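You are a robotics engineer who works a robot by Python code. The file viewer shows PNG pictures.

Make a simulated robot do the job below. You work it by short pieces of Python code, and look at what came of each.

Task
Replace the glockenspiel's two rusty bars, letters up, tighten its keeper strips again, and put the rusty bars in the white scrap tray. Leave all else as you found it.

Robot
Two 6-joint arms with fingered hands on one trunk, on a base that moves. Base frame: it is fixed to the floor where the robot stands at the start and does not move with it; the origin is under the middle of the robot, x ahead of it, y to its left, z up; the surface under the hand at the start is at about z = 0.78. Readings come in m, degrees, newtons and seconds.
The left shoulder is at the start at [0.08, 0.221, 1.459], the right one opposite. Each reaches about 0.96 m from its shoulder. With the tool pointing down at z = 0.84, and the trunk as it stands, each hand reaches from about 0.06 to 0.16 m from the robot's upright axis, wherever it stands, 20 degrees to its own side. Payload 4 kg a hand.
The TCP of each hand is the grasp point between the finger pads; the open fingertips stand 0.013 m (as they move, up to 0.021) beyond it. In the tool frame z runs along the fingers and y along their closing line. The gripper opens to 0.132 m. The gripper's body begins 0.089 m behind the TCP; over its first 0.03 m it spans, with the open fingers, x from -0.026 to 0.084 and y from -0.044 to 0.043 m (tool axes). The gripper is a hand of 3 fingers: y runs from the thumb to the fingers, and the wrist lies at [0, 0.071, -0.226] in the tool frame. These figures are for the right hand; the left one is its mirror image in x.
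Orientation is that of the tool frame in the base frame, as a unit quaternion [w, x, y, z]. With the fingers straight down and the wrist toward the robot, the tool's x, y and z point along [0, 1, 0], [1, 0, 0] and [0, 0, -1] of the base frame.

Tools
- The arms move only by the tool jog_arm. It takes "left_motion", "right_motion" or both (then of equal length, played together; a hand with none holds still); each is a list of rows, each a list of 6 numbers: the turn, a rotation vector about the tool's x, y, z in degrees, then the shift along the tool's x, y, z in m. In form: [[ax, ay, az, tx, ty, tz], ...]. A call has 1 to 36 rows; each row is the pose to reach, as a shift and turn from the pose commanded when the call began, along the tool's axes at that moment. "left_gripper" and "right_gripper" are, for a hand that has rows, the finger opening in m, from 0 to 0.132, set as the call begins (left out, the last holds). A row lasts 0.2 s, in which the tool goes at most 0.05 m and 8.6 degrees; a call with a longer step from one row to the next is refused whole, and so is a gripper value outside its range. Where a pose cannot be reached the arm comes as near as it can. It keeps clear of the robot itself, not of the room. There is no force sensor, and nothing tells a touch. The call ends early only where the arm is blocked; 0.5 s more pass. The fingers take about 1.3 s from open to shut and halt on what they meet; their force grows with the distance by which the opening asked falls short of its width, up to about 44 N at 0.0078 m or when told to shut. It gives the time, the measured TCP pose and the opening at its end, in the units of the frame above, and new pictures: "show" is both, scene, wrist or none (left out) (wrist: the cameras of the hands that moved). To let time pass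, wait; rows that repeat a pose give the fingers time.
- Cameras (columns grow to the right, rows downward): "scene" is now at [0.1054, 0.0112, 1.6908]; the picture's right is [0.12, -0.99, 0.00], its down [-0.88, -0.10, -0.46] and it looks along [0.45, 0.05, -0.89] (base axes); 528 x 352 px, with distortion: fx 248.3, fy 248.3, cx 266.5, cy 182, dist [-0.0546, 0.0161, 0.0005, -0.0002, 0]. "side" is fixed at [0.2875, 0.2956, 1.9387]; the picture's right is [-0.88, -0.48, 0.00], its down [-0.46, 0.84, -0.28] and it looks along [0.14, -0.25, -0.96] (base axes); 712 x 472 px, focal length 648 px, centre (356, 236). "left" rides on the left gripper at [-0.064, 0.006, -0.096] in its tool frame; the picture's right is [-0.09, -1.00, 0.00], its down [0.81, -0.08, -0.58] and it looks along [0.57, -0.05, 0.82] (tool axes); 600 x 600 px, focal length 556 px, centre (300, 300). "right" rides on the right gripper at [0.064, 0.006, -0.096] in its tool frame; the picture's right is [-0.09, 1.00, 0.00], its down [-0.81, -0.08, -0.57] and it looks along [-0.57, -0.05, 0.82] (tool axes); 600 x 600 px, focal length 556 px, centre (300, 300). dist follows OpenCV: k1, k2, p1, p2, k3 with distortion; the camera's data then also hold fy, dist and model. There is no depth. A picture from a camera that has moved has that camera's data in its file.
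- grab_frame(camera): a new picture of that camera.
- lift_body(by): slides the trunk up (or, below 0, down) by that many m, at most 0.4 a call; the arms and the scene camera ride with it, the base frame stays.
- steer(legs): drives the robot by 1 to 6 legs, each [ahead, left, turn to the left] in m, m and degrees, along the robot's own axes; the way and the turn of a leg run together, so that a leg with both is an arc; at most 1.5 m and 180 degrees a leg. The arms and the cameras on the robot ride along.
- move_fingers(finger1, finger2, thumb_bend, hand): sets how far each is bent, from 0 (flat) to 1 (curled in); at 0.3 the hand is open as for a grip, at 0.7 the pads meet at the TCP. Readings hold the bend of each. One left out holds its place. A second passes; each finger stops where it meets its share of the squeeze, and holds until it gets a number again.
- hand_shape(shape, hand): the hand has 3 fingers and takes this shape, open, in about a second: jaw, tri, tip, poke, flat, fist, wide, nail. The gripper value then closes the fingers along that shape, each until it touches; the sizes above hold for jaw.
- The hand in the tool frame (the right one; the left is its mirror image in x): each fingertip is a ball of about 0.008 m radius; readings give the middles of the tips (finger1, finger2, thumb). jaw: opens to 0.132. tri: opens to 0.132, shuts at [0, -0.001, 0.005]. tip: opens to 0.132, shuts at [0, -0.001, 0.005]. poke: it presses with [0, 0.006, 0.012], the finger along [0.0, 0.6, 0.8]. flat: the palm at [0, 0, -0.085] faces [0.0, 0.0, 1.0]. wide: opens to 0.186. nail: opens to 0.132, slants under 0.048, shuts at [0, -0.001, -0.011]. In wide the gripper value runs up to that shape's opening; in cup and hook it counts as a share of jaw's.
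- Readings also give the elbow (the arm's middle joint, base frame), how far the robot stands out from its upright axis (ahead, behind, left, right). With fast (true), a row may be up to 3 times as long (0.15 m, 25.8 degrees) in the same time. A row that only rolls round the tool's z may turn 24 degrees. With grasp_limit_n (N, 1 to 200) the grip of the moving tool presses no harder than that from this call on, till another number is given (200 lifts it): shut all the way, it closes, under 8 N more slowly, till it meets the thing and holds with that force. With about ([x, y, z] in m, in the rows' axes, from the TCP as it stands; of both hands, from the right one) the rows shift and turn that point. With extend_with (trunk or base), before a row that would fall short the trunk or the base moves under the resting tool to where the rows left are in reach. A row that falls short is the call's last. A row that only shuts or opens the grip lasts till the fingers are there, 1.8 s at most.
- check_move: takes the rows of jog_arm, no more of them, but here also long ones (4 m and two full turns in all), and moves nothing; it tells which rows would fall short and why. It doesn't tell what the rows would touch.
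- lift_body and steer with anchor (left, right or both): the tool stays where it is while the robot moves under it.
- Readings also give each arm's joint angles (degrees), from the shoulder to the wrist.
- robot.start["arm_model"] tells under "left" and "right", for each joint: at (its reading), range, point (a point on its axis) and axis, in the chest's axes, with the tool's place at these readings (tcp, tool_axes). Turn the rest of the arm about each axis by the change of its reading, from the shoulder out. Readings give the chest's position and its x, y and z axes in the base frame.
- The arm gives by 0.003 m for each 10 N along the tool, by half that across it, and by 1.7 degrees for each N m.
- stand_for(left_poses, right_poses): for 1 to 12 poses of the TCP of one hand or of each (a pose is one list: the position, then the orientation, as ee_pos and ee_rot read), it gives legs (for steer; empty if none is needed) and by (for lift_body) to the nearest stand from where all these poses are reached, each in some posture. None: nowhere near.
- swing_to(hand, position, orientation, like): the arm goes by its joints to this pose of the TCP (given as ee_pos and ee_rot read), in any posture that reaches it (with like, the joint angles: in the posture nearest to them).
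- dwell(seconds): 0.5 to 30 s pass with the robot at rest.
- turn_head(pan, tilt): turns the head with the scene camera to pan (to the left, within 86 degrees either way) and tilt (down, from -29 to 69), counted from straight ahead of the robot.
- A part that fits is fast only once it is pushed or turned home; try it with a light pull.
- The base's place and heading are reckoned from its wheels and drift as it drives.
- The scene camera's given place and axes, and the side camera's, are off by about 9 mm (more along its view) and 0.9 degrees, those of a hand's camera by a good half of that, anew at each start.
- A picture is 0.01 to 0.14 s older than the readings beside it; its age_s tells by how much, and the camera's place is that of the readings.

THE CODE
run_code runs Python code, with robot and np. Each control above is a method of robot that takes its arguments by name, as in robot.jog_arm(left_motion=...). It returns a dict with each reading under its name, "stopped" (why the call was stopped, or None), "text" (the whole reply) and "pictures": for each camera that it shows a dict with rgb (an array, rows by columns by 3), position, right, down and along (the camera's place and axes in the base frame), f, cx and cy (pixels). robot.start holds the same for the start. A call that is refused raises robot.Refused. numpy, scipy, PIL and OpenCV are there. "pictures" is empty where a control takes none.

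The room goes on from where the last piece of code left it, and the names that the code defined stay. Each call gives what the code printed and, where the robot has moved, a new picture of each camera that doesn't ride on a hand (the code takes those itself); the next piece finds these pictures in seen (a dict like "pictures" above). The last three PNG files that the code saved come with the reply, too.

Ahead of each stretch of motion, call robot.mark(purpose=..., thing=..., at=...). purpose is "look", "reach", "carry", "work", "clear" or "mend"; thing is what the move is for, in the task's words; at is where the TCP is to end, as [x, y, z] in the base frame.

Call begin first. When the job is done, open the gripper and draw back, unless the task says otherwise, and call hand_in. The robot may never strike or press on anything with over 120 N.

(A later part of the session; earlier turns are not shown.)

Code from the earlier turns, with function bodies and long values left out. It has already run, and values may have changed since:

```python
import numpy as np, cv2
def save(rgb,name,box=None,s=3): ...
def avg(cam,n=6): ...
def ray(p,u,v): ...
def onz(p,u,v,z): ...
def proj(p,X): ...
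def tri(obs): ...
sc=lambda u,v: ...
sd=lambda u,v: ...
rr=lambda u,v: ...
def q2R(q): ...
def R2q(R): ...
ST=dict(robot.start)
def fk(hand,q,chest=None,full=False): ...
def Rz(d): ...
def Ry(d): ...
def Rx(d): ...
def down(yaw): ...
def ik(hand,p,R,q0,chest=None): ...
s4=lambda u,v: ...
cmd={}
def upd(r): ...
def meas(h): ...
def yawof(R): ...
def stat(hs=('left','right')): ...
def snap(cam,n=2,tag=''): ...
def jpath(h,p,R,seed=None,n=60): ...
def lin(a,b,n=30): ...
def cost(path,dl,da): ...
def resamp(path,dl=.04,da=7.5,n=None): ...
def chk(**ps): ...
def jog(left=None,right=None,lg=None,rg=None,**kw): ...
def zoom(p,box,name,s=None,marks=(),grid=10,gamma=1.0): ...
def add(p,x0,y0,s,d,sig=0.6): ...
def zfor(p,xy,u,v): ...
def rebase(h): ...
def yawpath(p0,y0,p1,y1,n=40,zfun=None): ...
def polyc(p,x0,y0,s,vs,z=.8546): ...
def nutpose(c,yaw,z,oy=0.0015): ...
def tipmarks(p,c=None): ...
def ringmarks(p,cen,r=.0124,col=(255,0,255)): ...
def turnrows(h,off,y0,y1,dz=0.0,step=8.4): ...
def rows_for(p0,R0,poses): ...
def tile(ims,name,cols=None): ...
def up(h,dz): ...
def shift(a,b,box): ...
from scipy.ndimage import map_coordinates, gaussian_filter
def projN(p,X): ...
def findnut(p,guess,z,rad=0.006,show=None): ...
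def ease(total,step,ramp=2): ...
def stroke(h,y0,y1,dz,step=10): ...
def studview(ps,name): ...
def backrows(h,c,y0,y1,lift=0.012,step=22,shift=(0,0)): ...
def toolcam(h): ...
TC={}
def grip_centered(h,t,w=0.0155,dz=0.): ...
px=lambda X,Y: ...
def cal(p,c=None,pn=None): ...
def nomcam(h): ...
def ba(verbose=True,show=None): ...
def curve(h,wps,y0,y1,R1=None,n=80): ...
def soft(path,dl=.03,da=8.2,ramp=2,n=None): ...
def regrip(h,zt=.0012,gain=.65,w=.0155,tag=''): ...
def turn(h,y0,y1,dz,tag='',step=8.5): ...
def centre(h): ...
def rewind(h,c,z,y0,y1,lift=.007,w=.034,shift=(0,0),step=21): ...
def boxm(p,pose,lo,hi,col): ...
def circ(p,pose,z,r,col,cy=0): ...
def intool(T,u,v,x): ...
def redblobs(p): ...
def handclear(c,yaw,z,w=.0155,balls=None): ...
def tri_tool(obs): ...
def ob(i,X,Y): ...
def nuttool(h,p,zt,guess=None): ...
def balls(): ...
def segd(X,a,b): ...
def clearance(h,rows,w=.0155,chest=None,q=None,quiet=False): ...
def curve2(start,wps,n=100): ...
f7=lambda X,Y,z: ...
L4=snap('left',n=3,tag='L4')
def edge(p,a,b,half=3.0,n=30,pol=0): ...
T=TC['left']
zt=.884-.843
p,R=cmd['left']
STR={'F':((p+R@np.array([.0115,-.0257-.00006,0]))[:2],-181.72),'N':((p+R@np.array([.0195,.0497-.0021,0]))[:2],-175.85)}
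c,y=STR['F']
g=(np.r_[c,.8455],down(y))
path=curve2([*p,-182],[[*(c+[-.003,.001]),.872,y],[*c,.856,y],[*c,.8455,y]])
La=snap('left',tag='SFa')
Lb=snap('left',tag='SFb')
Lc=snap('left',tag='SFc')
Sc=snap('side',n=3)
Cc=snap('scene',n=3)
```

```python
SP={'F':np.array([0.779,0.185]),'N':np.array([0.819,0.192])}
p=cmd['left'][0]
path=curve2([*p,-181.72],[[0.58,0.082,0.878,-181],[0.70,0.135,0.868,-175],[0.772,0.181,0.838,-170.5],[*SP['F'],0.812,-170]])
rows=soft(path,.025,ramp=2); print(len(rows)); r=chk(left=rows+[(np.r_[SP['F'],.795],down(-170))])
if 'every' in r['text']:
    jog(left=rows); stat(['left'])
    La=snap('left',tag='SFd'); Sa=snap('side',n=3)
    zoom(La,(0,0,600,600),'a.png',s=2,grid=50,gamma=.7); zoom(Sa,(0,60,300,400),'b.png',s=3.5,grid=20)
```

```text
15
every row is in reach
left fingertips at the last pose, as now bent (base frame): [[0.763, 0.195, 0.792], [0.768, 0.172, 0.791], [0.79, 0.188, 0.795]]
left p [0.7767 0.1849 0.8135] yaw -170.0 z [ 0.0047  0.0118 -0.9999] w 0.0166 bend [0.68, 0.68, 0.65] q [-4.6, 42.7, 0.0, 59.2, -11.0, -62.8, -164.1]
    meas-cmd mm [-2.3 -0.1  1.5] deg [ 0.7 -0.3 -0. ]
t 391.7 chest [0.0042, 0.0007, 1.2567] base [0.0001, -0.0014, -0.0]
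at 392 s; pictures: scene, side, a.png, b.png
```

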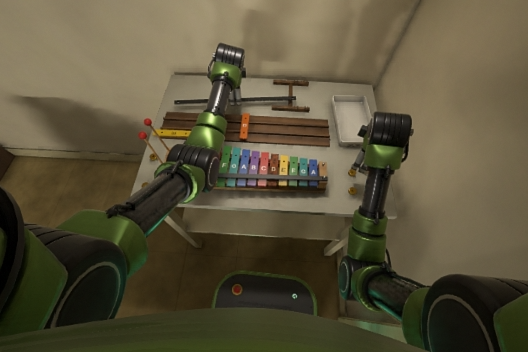

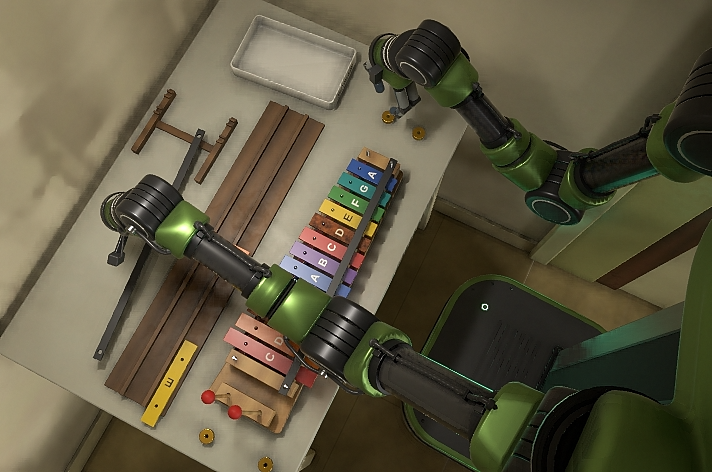

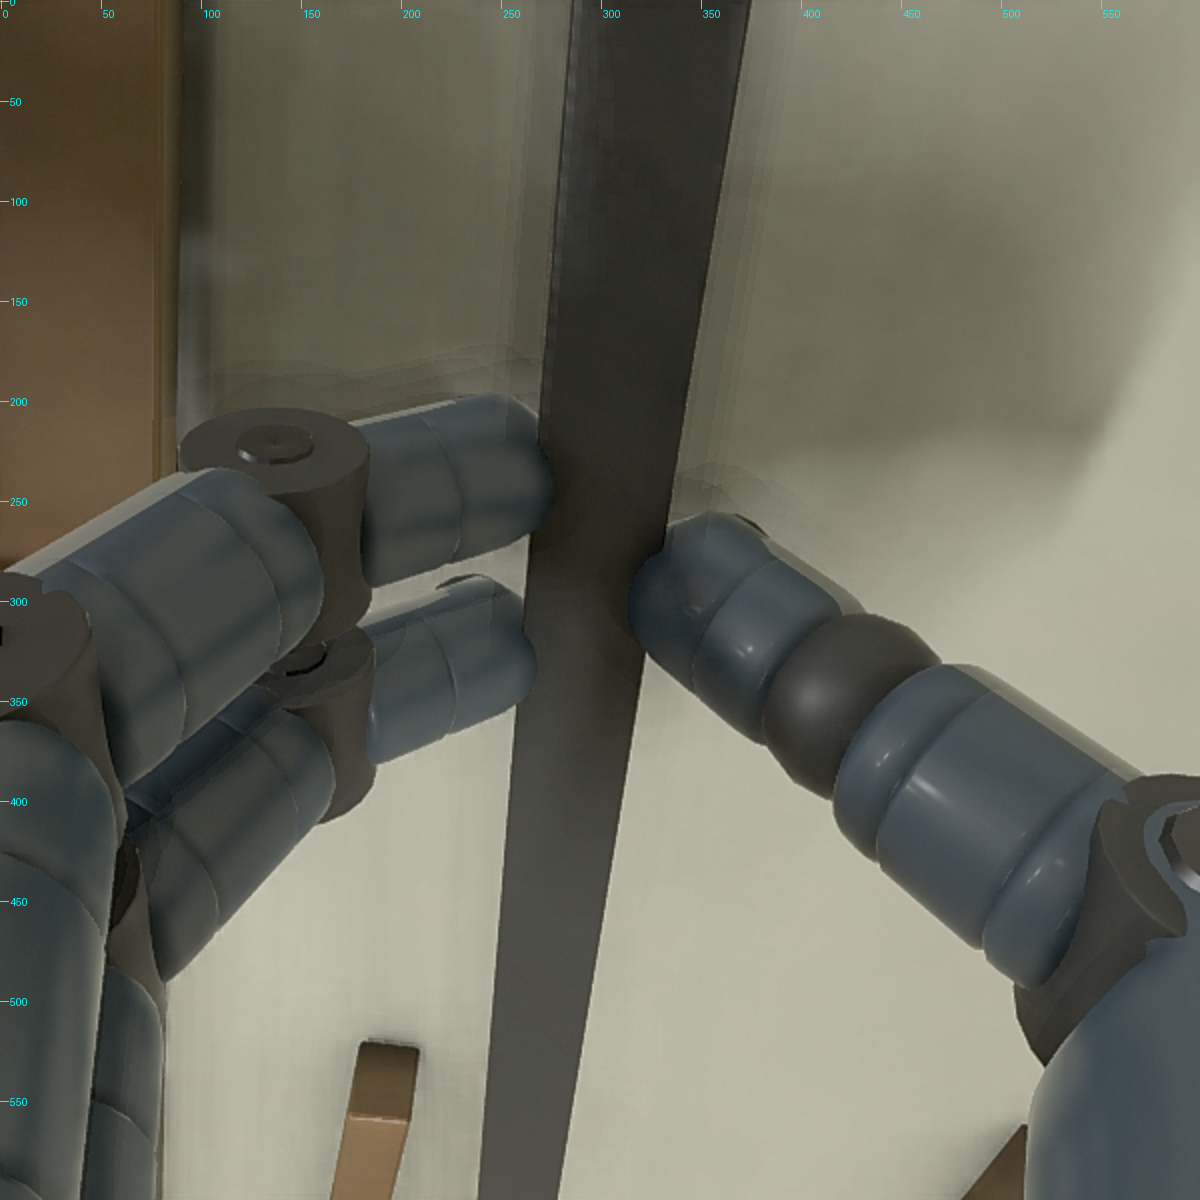

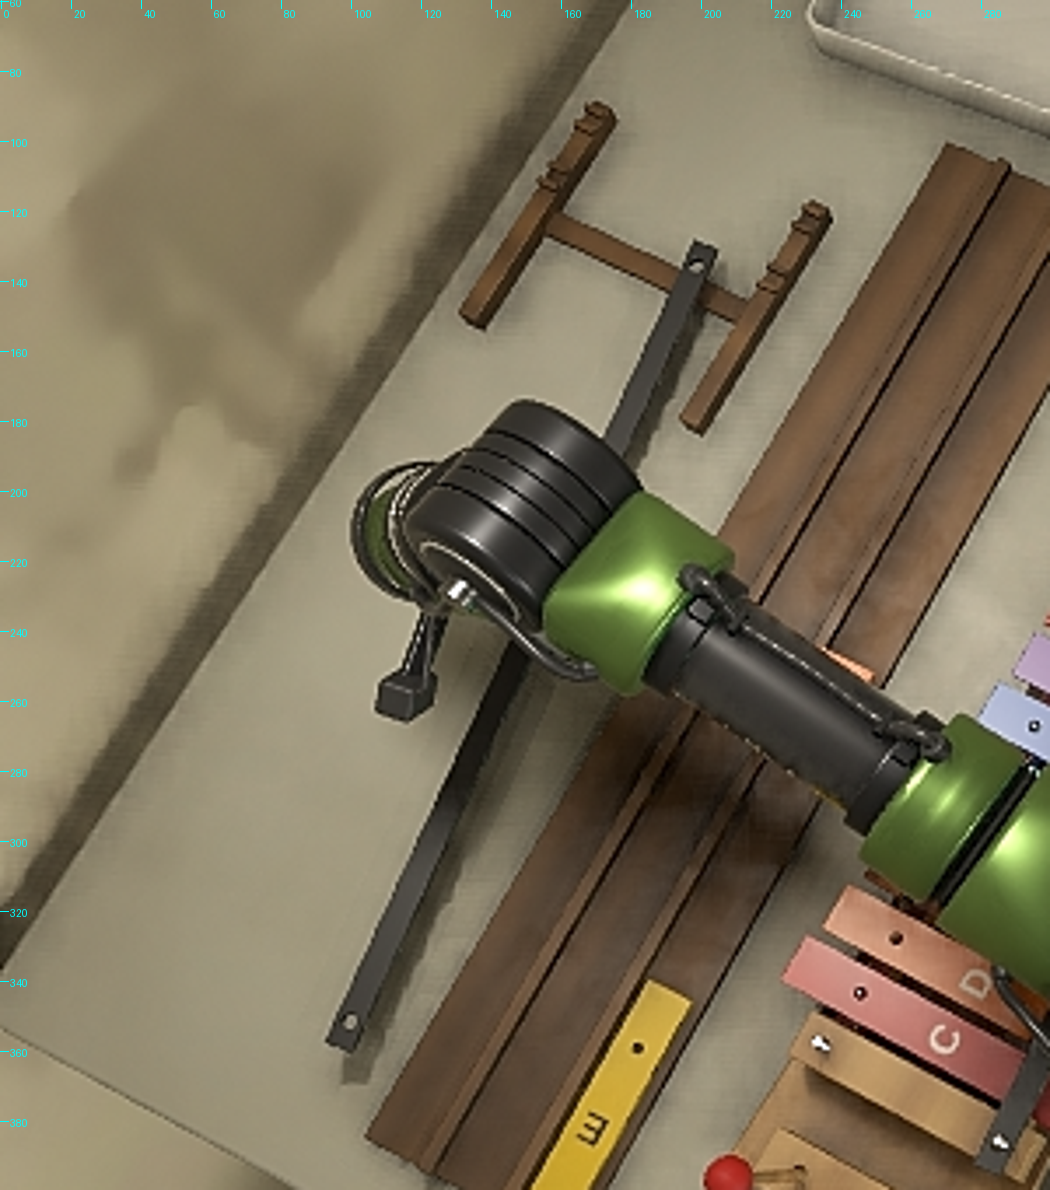

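```python
g=(np.r_[SP['F'],.7945],down(-170))
jog(left=[(g[0]+[0,0,z],g[1]) for z in(.011,.005,.002,0,0)]); stat(['left'])
robot.mark(purpose='clear',thing='far keeper strip',at=[0.779,0.185,0.83])
jog(left=[g,g,(g[0]+[0,0,.001],g[1]),(g[0]+[0,0,.005],g[1]),(g[0]+[0,0,.013],g[1])],lg=.026)
La=snap('left',tag='SFe')
c,y=STR['N']; c=c+np.array([-.0005,.005])*0; 
robot.mark(purpose='reach',thing='near keeper strip',at=[float(c[0]),float(c[1]),.8455])
path=curve2([*cmd['left'][0],-170],[[0.772,0.181,0.835,-170.5],[0.68,0.15,0.875,-173],[0.52,0.095,0.885,-175.5],[c[0]+.003,c[1]+.002,0.872,y],[*c,.858,y]])
rows=soft(path,.035); r=chk(left=rows)
jog(left=rows+[rows[-1]]); stat(['left'])
Lb=snap('left',tag='SNa'); Sa=snap('side',n=3)
tile([zoom(q,(100,0,500,600),None,s=2,grid=50,gamma=.7) for q in(La,Lb)],'a.png'); zoom(Sa,(60,80,260,400),'b.png',s=3.5,grid=20)
```

```text
left p [0.777  0.1867 0.7957] yaw -170.0 z [ 0.0047  0.0118 -0.9999] w 0.0161 bend [0.69, 0.69, 0.65] q [-4.5, 42.5, 0.0, 56.7, -11.2, -60.0, -163.5]
    meas-cmd mm [-2.   1.7  1.2] deg [ 0.7 -0.3 -0. ]
t 393.2 chest [0.0042, 0.0006, 1.2567] base [0.0001, -0.0014, -0.0]
every row is in reach
left fingertips at the last pose, as now bent (base frame): [[0.423, 0.083, 0.852], [0.425, 0.059, 0.851], [0.467, 0.074, 0.853]]
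left p [0.4438 0.072  0.8572] yaw -176.1 z [ 0.0055  0.0058 -1.    ] w 0.0256 bend [0.62, 0.62, 0.62] q [-28.1, 1.6, 0.0, 130.0, -20.5, -95.5, -156.8]
    meas-cmd mm [-2.9 -0.2 -0.8] deg [ 0.3 -0.3 -0.3]
t 398.7 chest [0.0025, 0.0, 1.2569] base [0.0001, -0.0014, -0.0]
at 399 s; pictures: scene, side, a.png, b.png
```

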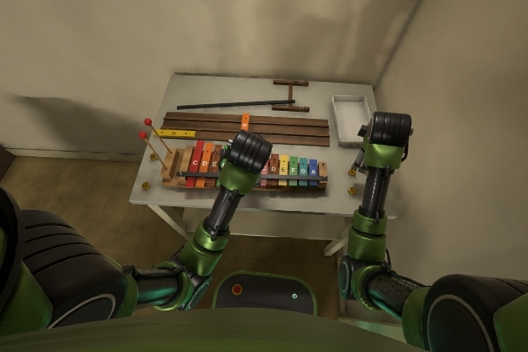

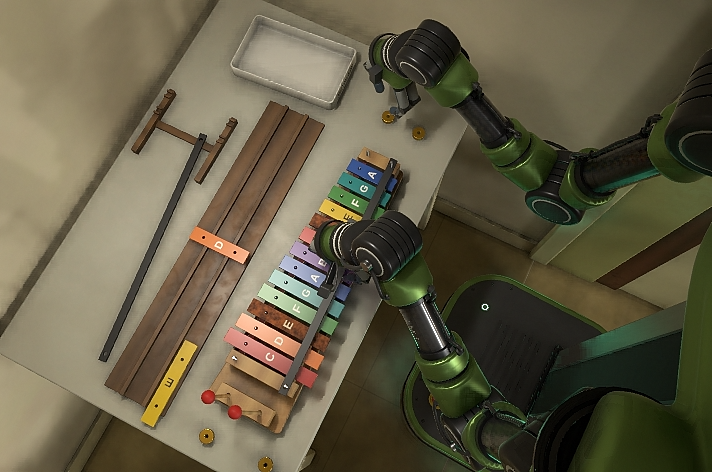

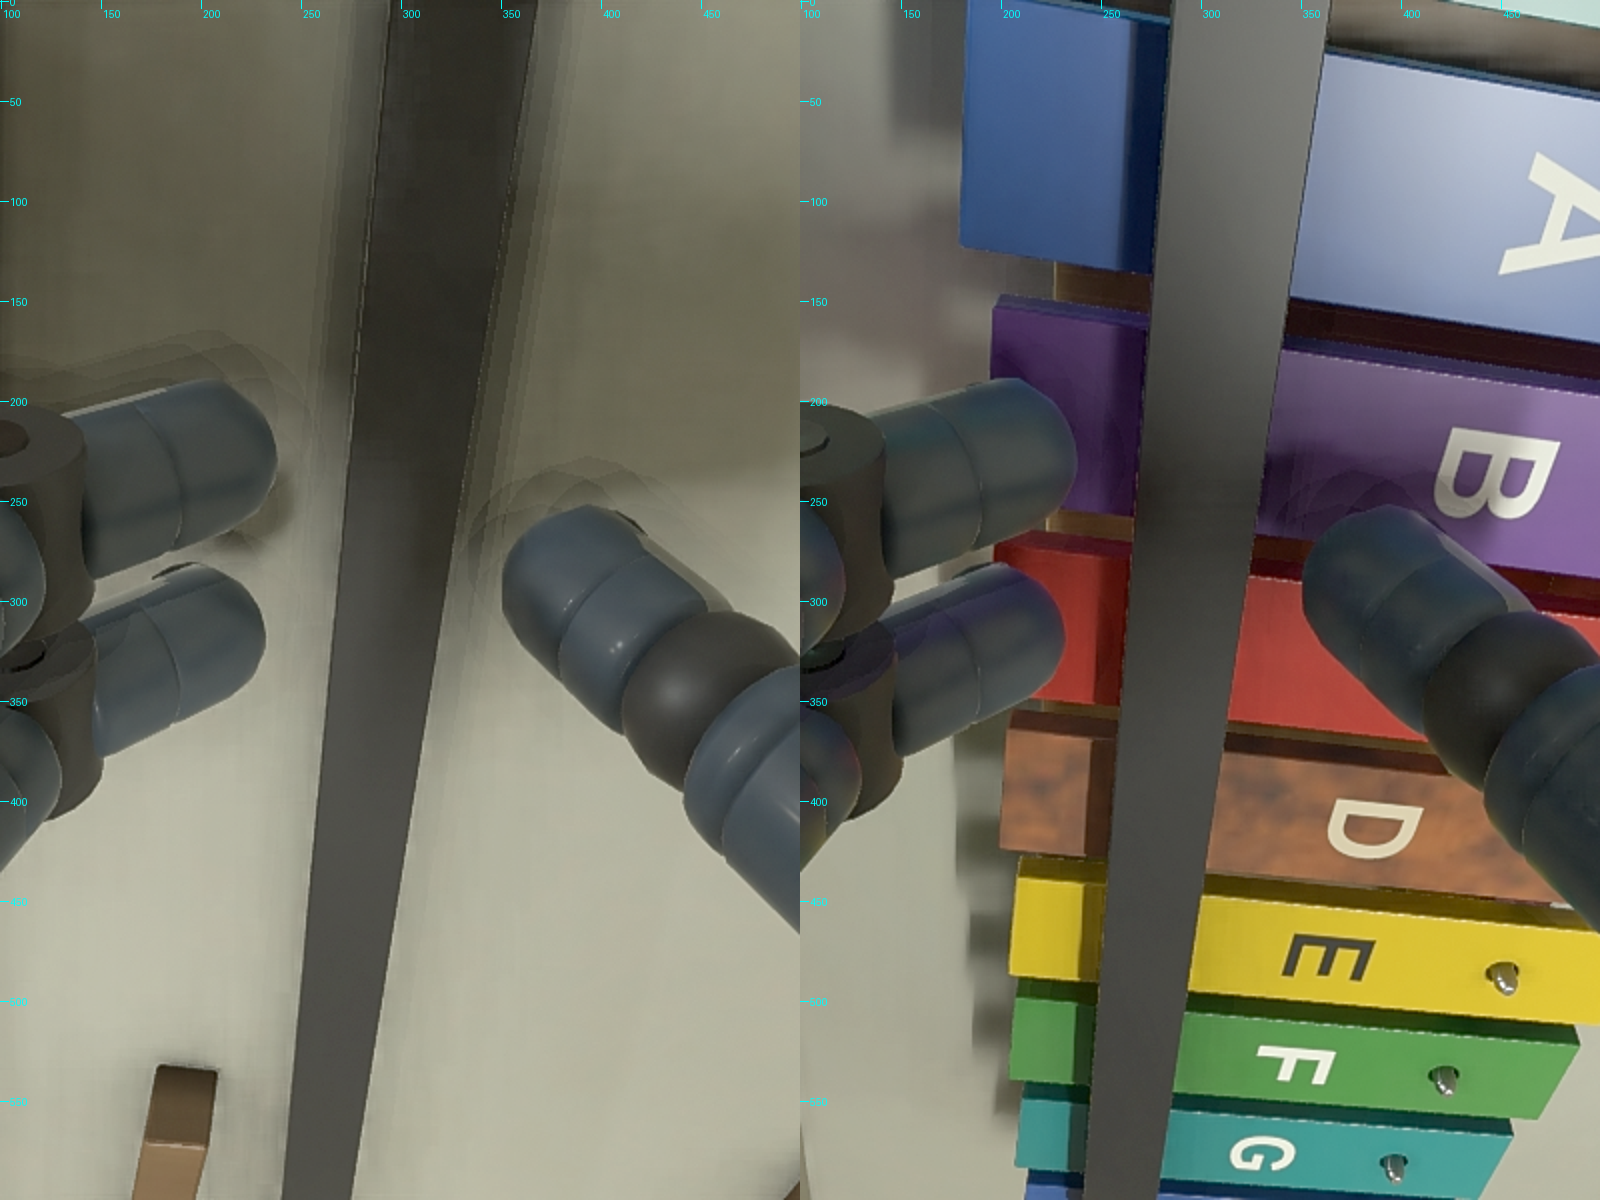

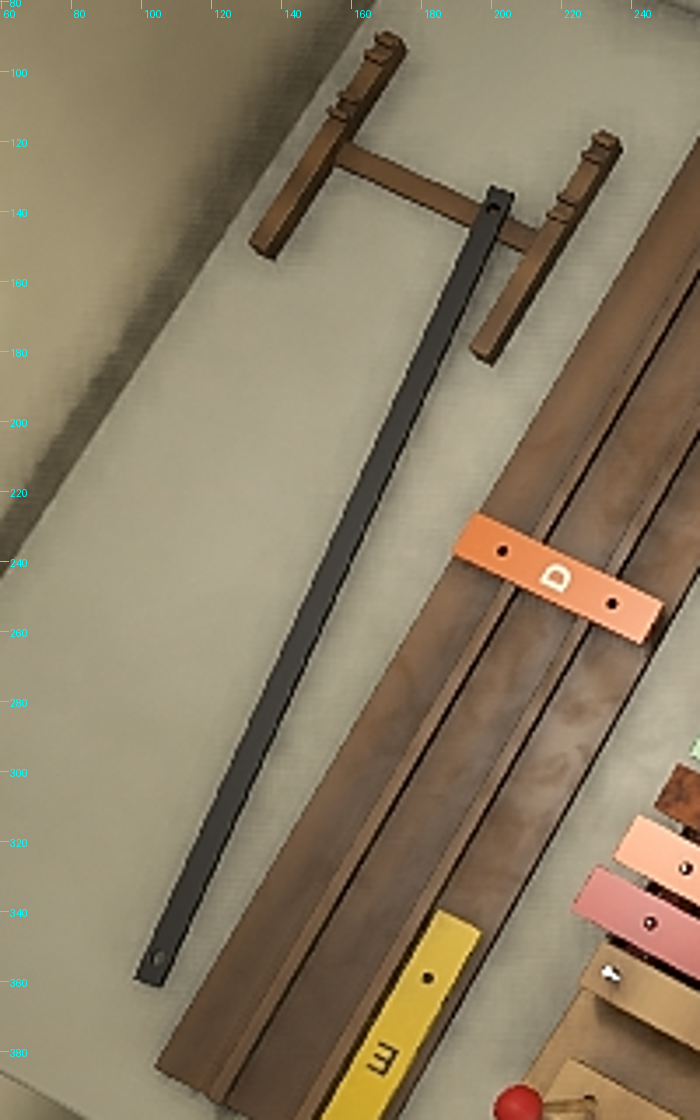

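```python
S20=snap('side'); C20=snap('scene'); L20=snap('left')
zoom(S20,(0,0,712,472),'a.png',s=2,grid=50)
zoom(C20,(0,0,528,352),'b.png',s=2,grid=50)
zoom(L20,(0,0,600,600),'c.png',s=1,grid=50)
stat()
```

```text
left p [0.4438 0.072  0.8572] yaw -176.1 z [ 0.0055  0.0058 -1.    ] w 0.0256 bend [0.62, 0.62, 0.62] q [-28.1, 1.6, 0.0, 130.0, -20.5, -95.5, -156.8]
    meas-cmd mm [-2.9 -0.2 -0.8] deg [ 0.3 -0.3 -0.3]
right p [ 0.524  -0.2451  0.8648] yaw 160.2 z [ 0.0005  0.0028 -1.    ] w 0.0342 bend [0.6, 0.6, 0.6] q [0.0, 8.9, 0.0, 122.7, -12.6, -93.0, -165.2]
    meas-cmd mm [-1.  -0.1  0.3] deg [ 0.2 -0.   0.2]
t 398.7 chest [0.0025, 0.0, 1.2569] base [0.0001, -0.0014, -0.0]
at 399 s; pictures: a.png, b.png, c.png
```

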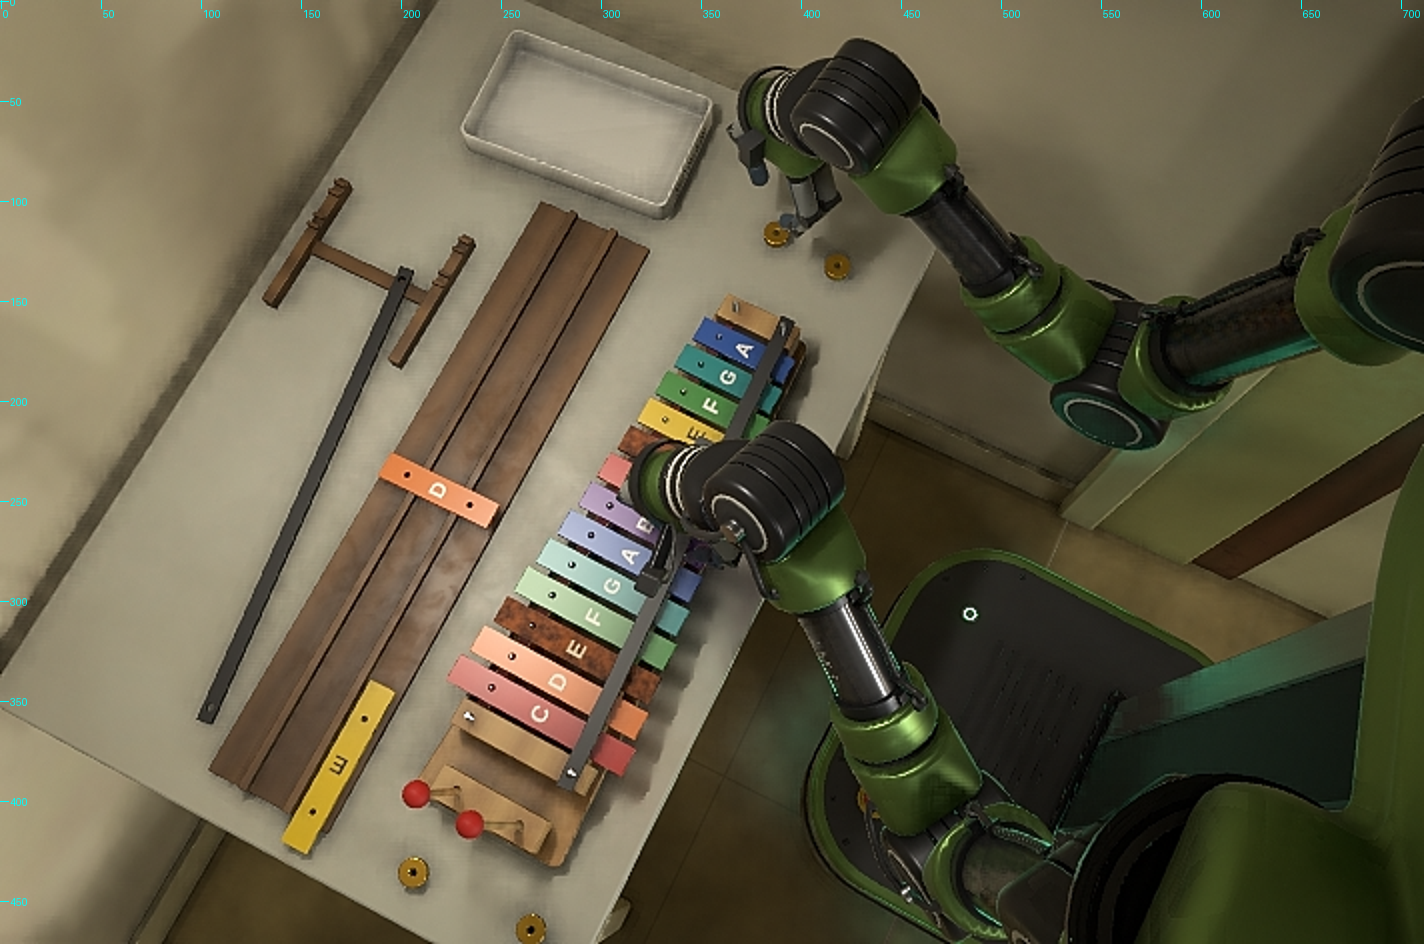

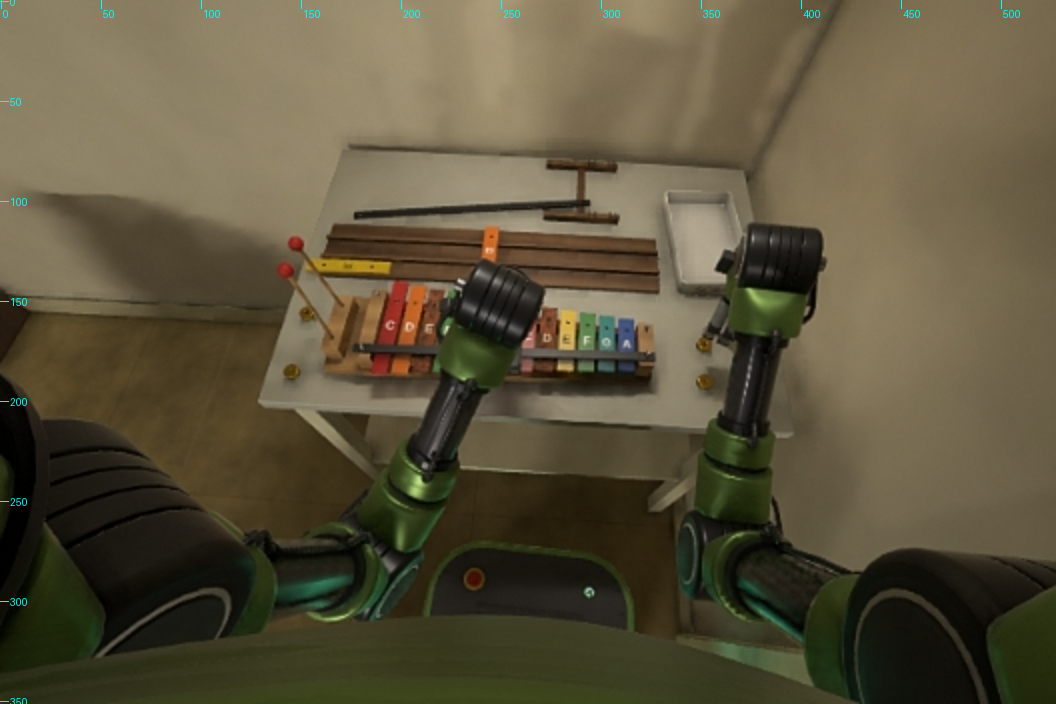

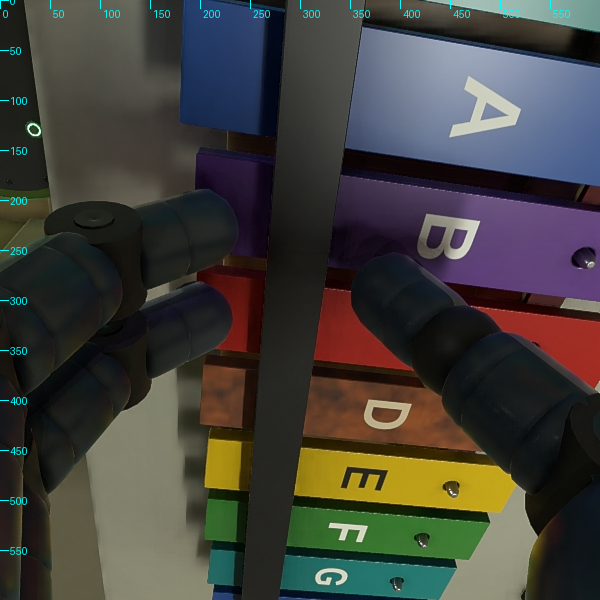

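```python
R=down(-175.85); g=np.array([0.4463,0.0777,0.8455]); STR['N']=(g[:2].copy(),-175.85)
robot.mark(purpose='reach',thing='near keeper strip',at=g.tolist())
p0=cmd['left'][0]
rows=[(p0+(g-p0)*np.array([a,a,b]),R) for a,b in((.5,.3),(.9,.7),(1,.92),(1,1))]
jog(left=rows)
La=snap('left',tag='nstrip_open')
jog(left=[(g,R)]*4,lg=0.008)
Lb=snap('left',tag='nstrip_shut'); Sb=snap('side')
stat(('left',)); print(ST['left_fingertips'])
tile([zoom(La,(150,150,450,450),None,s=2,grid=50,gamma=.7),zoom(Lb,(150,150,450,450),None,s=2,grid=50,gamma=.7)],'a.png')
```

```text
left p [0.4443 0.0781 0.845 ] yaw -176.0 z [ 0.0068  0.0073 -0.9999] w 0.0142 bend [0.68, 0.68, 0.66] q [-27.2, 0.2, 0.0, 129.4, -19.9, -93.4, -156.7]
    meas-cmd mm [-2.   0.4 -0.5] deg [ 0.4 -0.4 -0.2]
t 401.1 chest [0.0026, -0.0006, 1.2583] base [0.0001, -0.0014, -0.0]
[[-0.0117, 0.0131, 0.0042], [0.0121, 0.0123, 0.0045], [0.0005, -0.0122, 0.0024]]
at 401 s; pictures: scene, side, a.png
```

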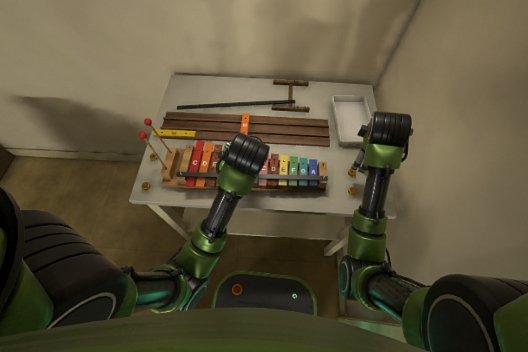

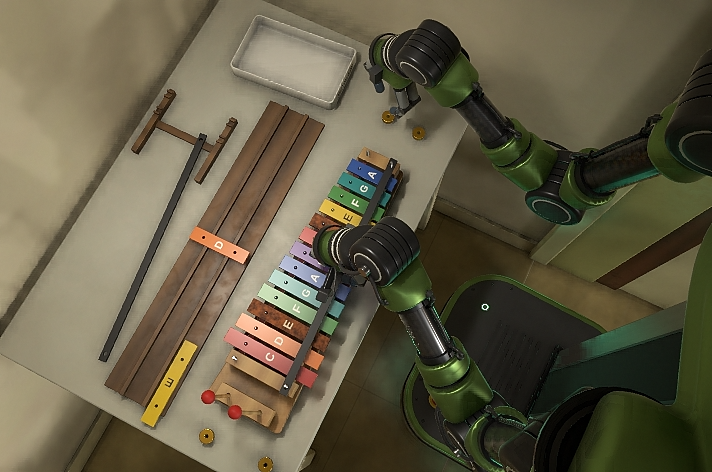

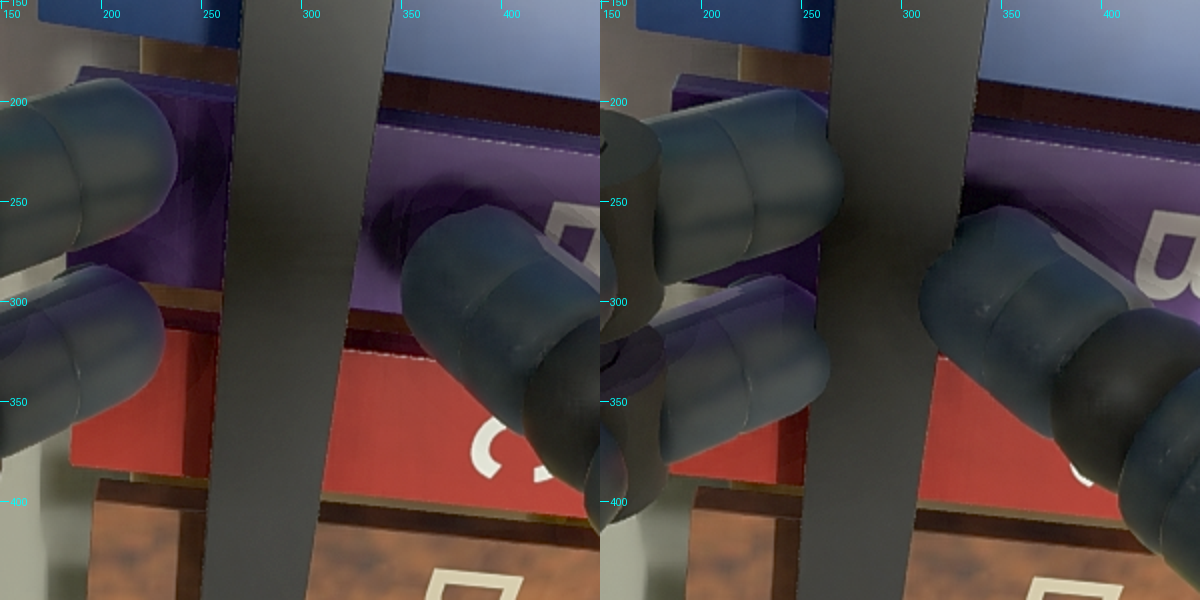

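```python
robot.mark(purpose='carry',thing='near keeper strip',at=[0.819,0.183,0.7945])
p0,R=cmd['left']
jog(left=[(p0+[0,0,d],R) for d in(.002,.005,.009,.014,.020,.026,.030)])
Lc=snap('left',tag='nstrip_up'); Sc=snap('side'); Cc=snap('scene')
stat(('left',))
tile([zoom(Sb,(260,130,420,420),None,s=3,grid=20),zoom(Sc,(260,130,420,420),None,s=3,grid=20)],'a.png')
tile([zoom(Lb,(0,0,600,600),None,s=1,grid=50,gamma=.7),zoom(Lc,(0,0,600,600),None,s=1,grid=50,gamma=.7)],'b.png')
zoom(Cc,(140,120,350,210),'c.png',s=6,grid=20)
```

```text
left p [0.4435 0.0757 0.8742] yaw -176.0 z [ 0.004   0.0072 -1.    ] w 0.013 bend [0.68, 0.68, 0.66] q [-27.4, 3.0, 0.0, 132.0, -20.2, -98.5, -158.4]
    meas-cmd mm [-2.8 -2.  -1.3] deg [ 0.4 -0.2 -0.2]
t 403.0 chest [0.0022, -0.0011, 1.2564] base [0.0001, -0.0015, -0.0]
at 403 s; pictures: scene, side, a.png, b.png, c.png
```

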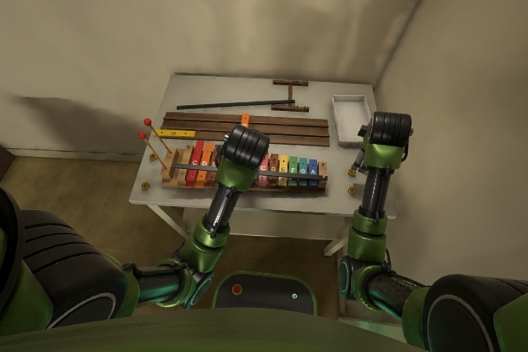

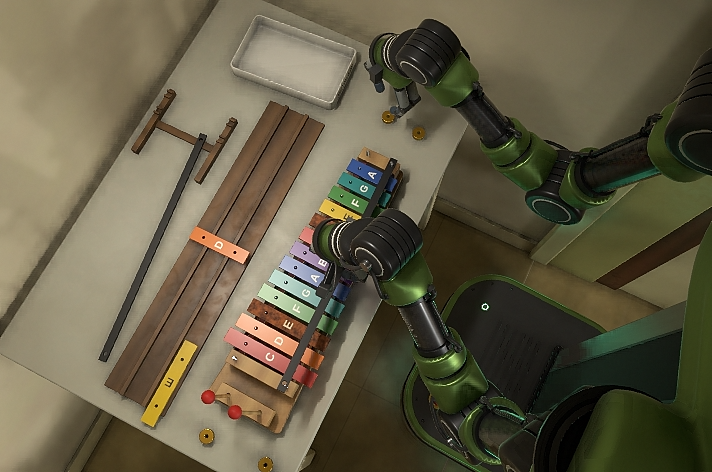

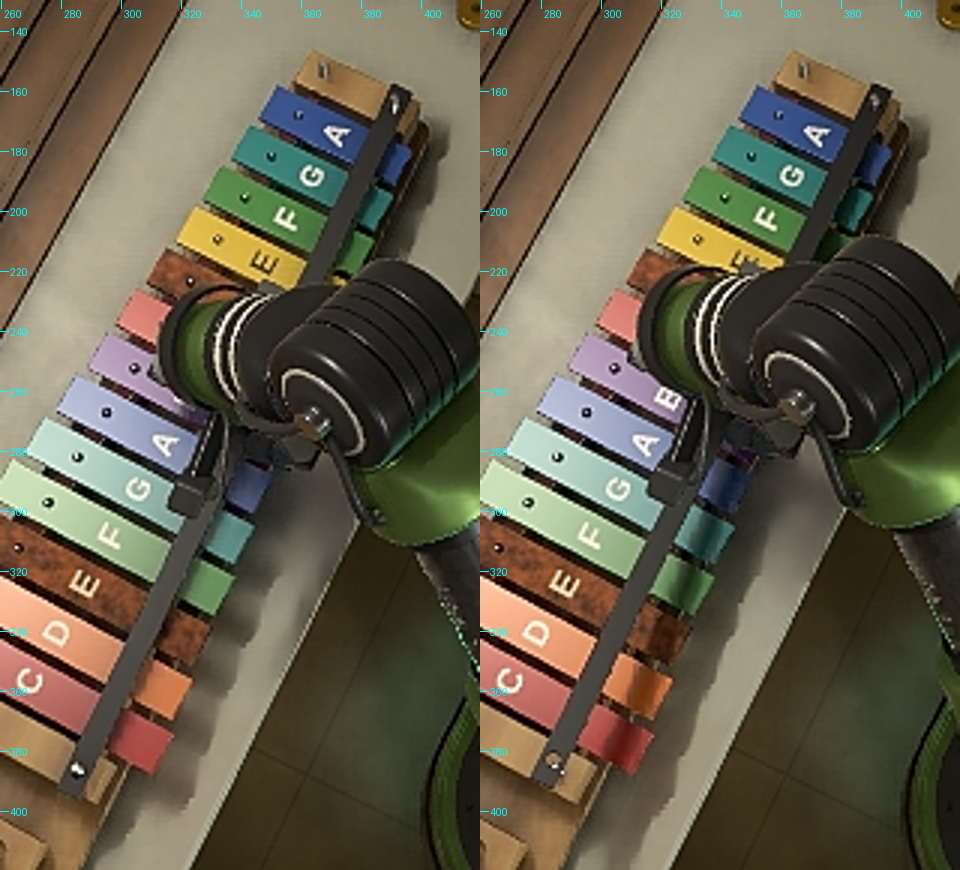

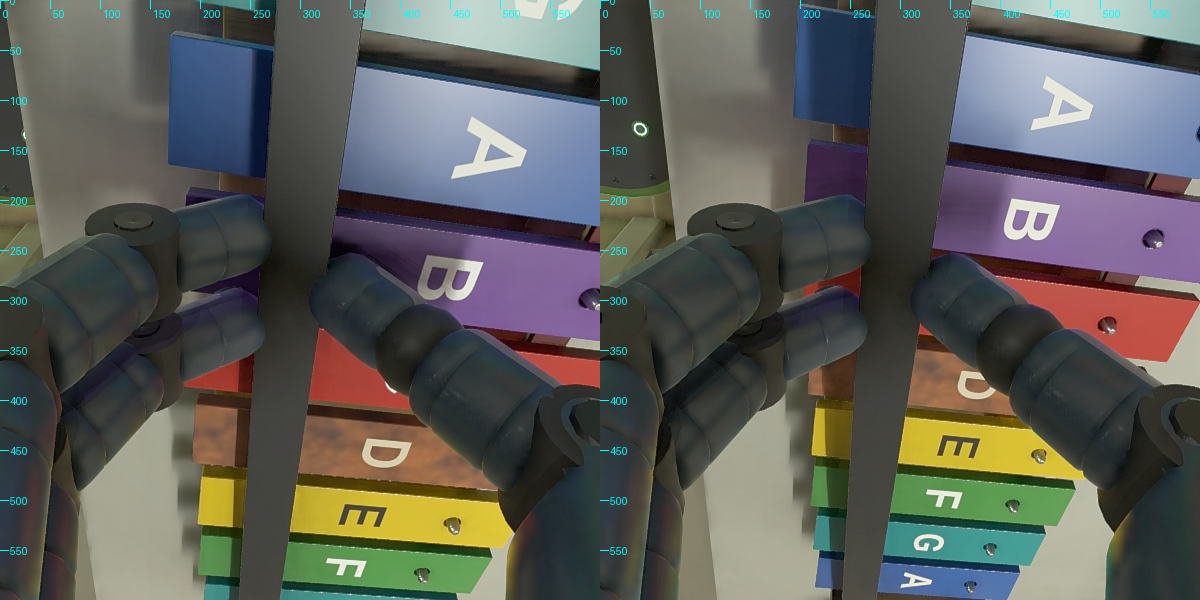

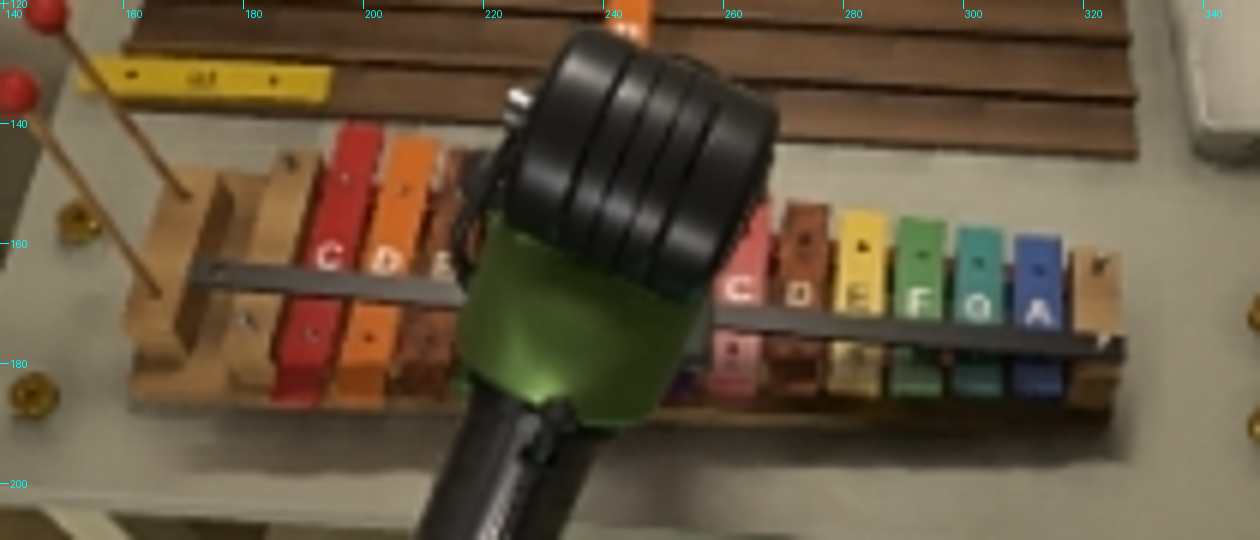

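```python
Rc=snap('right',tag='nstrip_up')
zoom(Rc,(0,0,600,600),'a.png',s=2,grid=50,gamma=.7)
def stripfit(p,e1,e2,w=.0137,h='left'):
    """edges in the hand picture -> strip line in tool frame"""
    c=TC[h]; ns=[]
    for a,b in(e1,e2):
        A,B,r,k=edge(p,a,b,half=6); o,d1=ray(c,*A); _,d2=ray(c,*B); n=np.cross(d1,d2); ns.append(n/np.linalg.norm(n)); print(np.round(A,1),np.round(B,1),round(r,2),k)
    d=np.cross(*ns); d/=np.linalg.norm(d); d*=np.sign(d[0]); return d
print(stripfit(Lb,((274,10),(236,590)),((364,10),(284,590))))
print(stripfit(Lc,((275,10),(243,590)),((368,10),(281,590))))
print(shift(Sb,Sc,(340,145,375,200)),shift(Sb,Sc,(215,300,275,370)))
```

```text
[275.6  10.1] [238.7 590.2] 0.28 21
[364.  10.] [280.7 589.5] 0.35 27
[ 0.9999 -0.0091 -0.0122]
[275.1  10. ] [242.1 590. ] 0.32 23
[369.8  10.3] [276.9 589.4] 0.12 22
[ 0.9934 -0.0129  0.1144]
(array([-0.04, -0.01]), 0.996) (array([0.02, 0.03]), 0.998)
at 403 s; pictures: a.png
```

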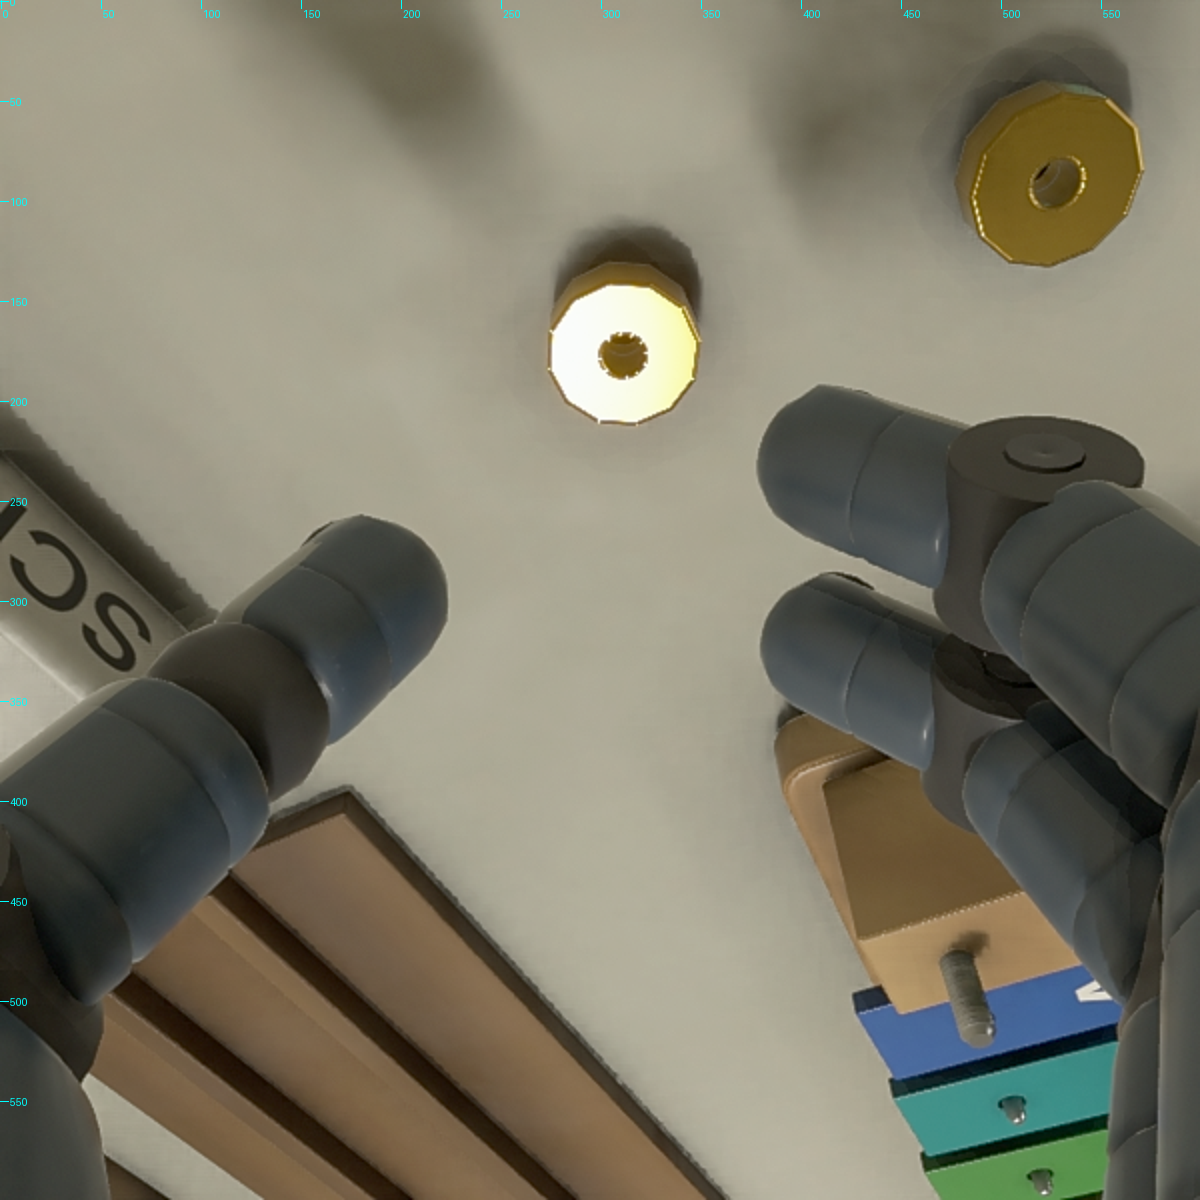

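```python
robot.mark(purpose='mend',thing='near keeper strip, right end still on its stud',at=[0.4466,0.0738,0.8855])
p0,R=cmd['left']; u=np.array([-.0724,.9974,0])
jog(left=[(p0+u*a+[0,0,d],R) for a,d in((-.002,0),(-.0035,0),(-.0036,.003),(-.0038,.007),(-.004,.010))])
Ld=snap('left',tag='nstrip_up2'); Sd=snap('side'); Cd=snap('scene')
stat(('left',))
print(stripfit(Ld,((275,10),(243,590)),((370,10),(277,590))))
print(shift(Sb,Sd,(340,145,375,200)),shift(Sb,Sd,(215,300,275,370)))
tile([zoom(s,(370,145,410,185),None,s=10,grid=10) for s in(Sb,Sc,Sd)],'a.png')
tile([zoom(s,(305,160,340,195),None,s=12,grid=10) for s in(C20,Cc,Cd)],'c.png')
```

```text
left p [0.4438 0.0729 0.8851] yaw -176.1 z [ 0.004   0.0072 -1.    ] w 0.0134 bend [0.68, 0.68, 0.66] q [-27.9, 4.4, 0.0, 132.4, -20.6, -100.4, -158.8]
    meas-cmd mm [-2.8 -0.8 -0.4] deg [ 0.4 -0.2 -0.3]
t 404.3 chest [0.003, -0.0006, 1.2578] base [0.0001, -0.0013, -0.0]
[280.   10.3] [239.  589.8] 0.59 29
[368.5   9.8] [280.1 590.5] 0.11 22
[ 1.     -0.0055 -0.0026]
(array([-0.04, -0.01]), 0.993) (array([0.01, 0.  ]), 0.998)
at 404 s; pictures: scene, side, a.png, c.png
```

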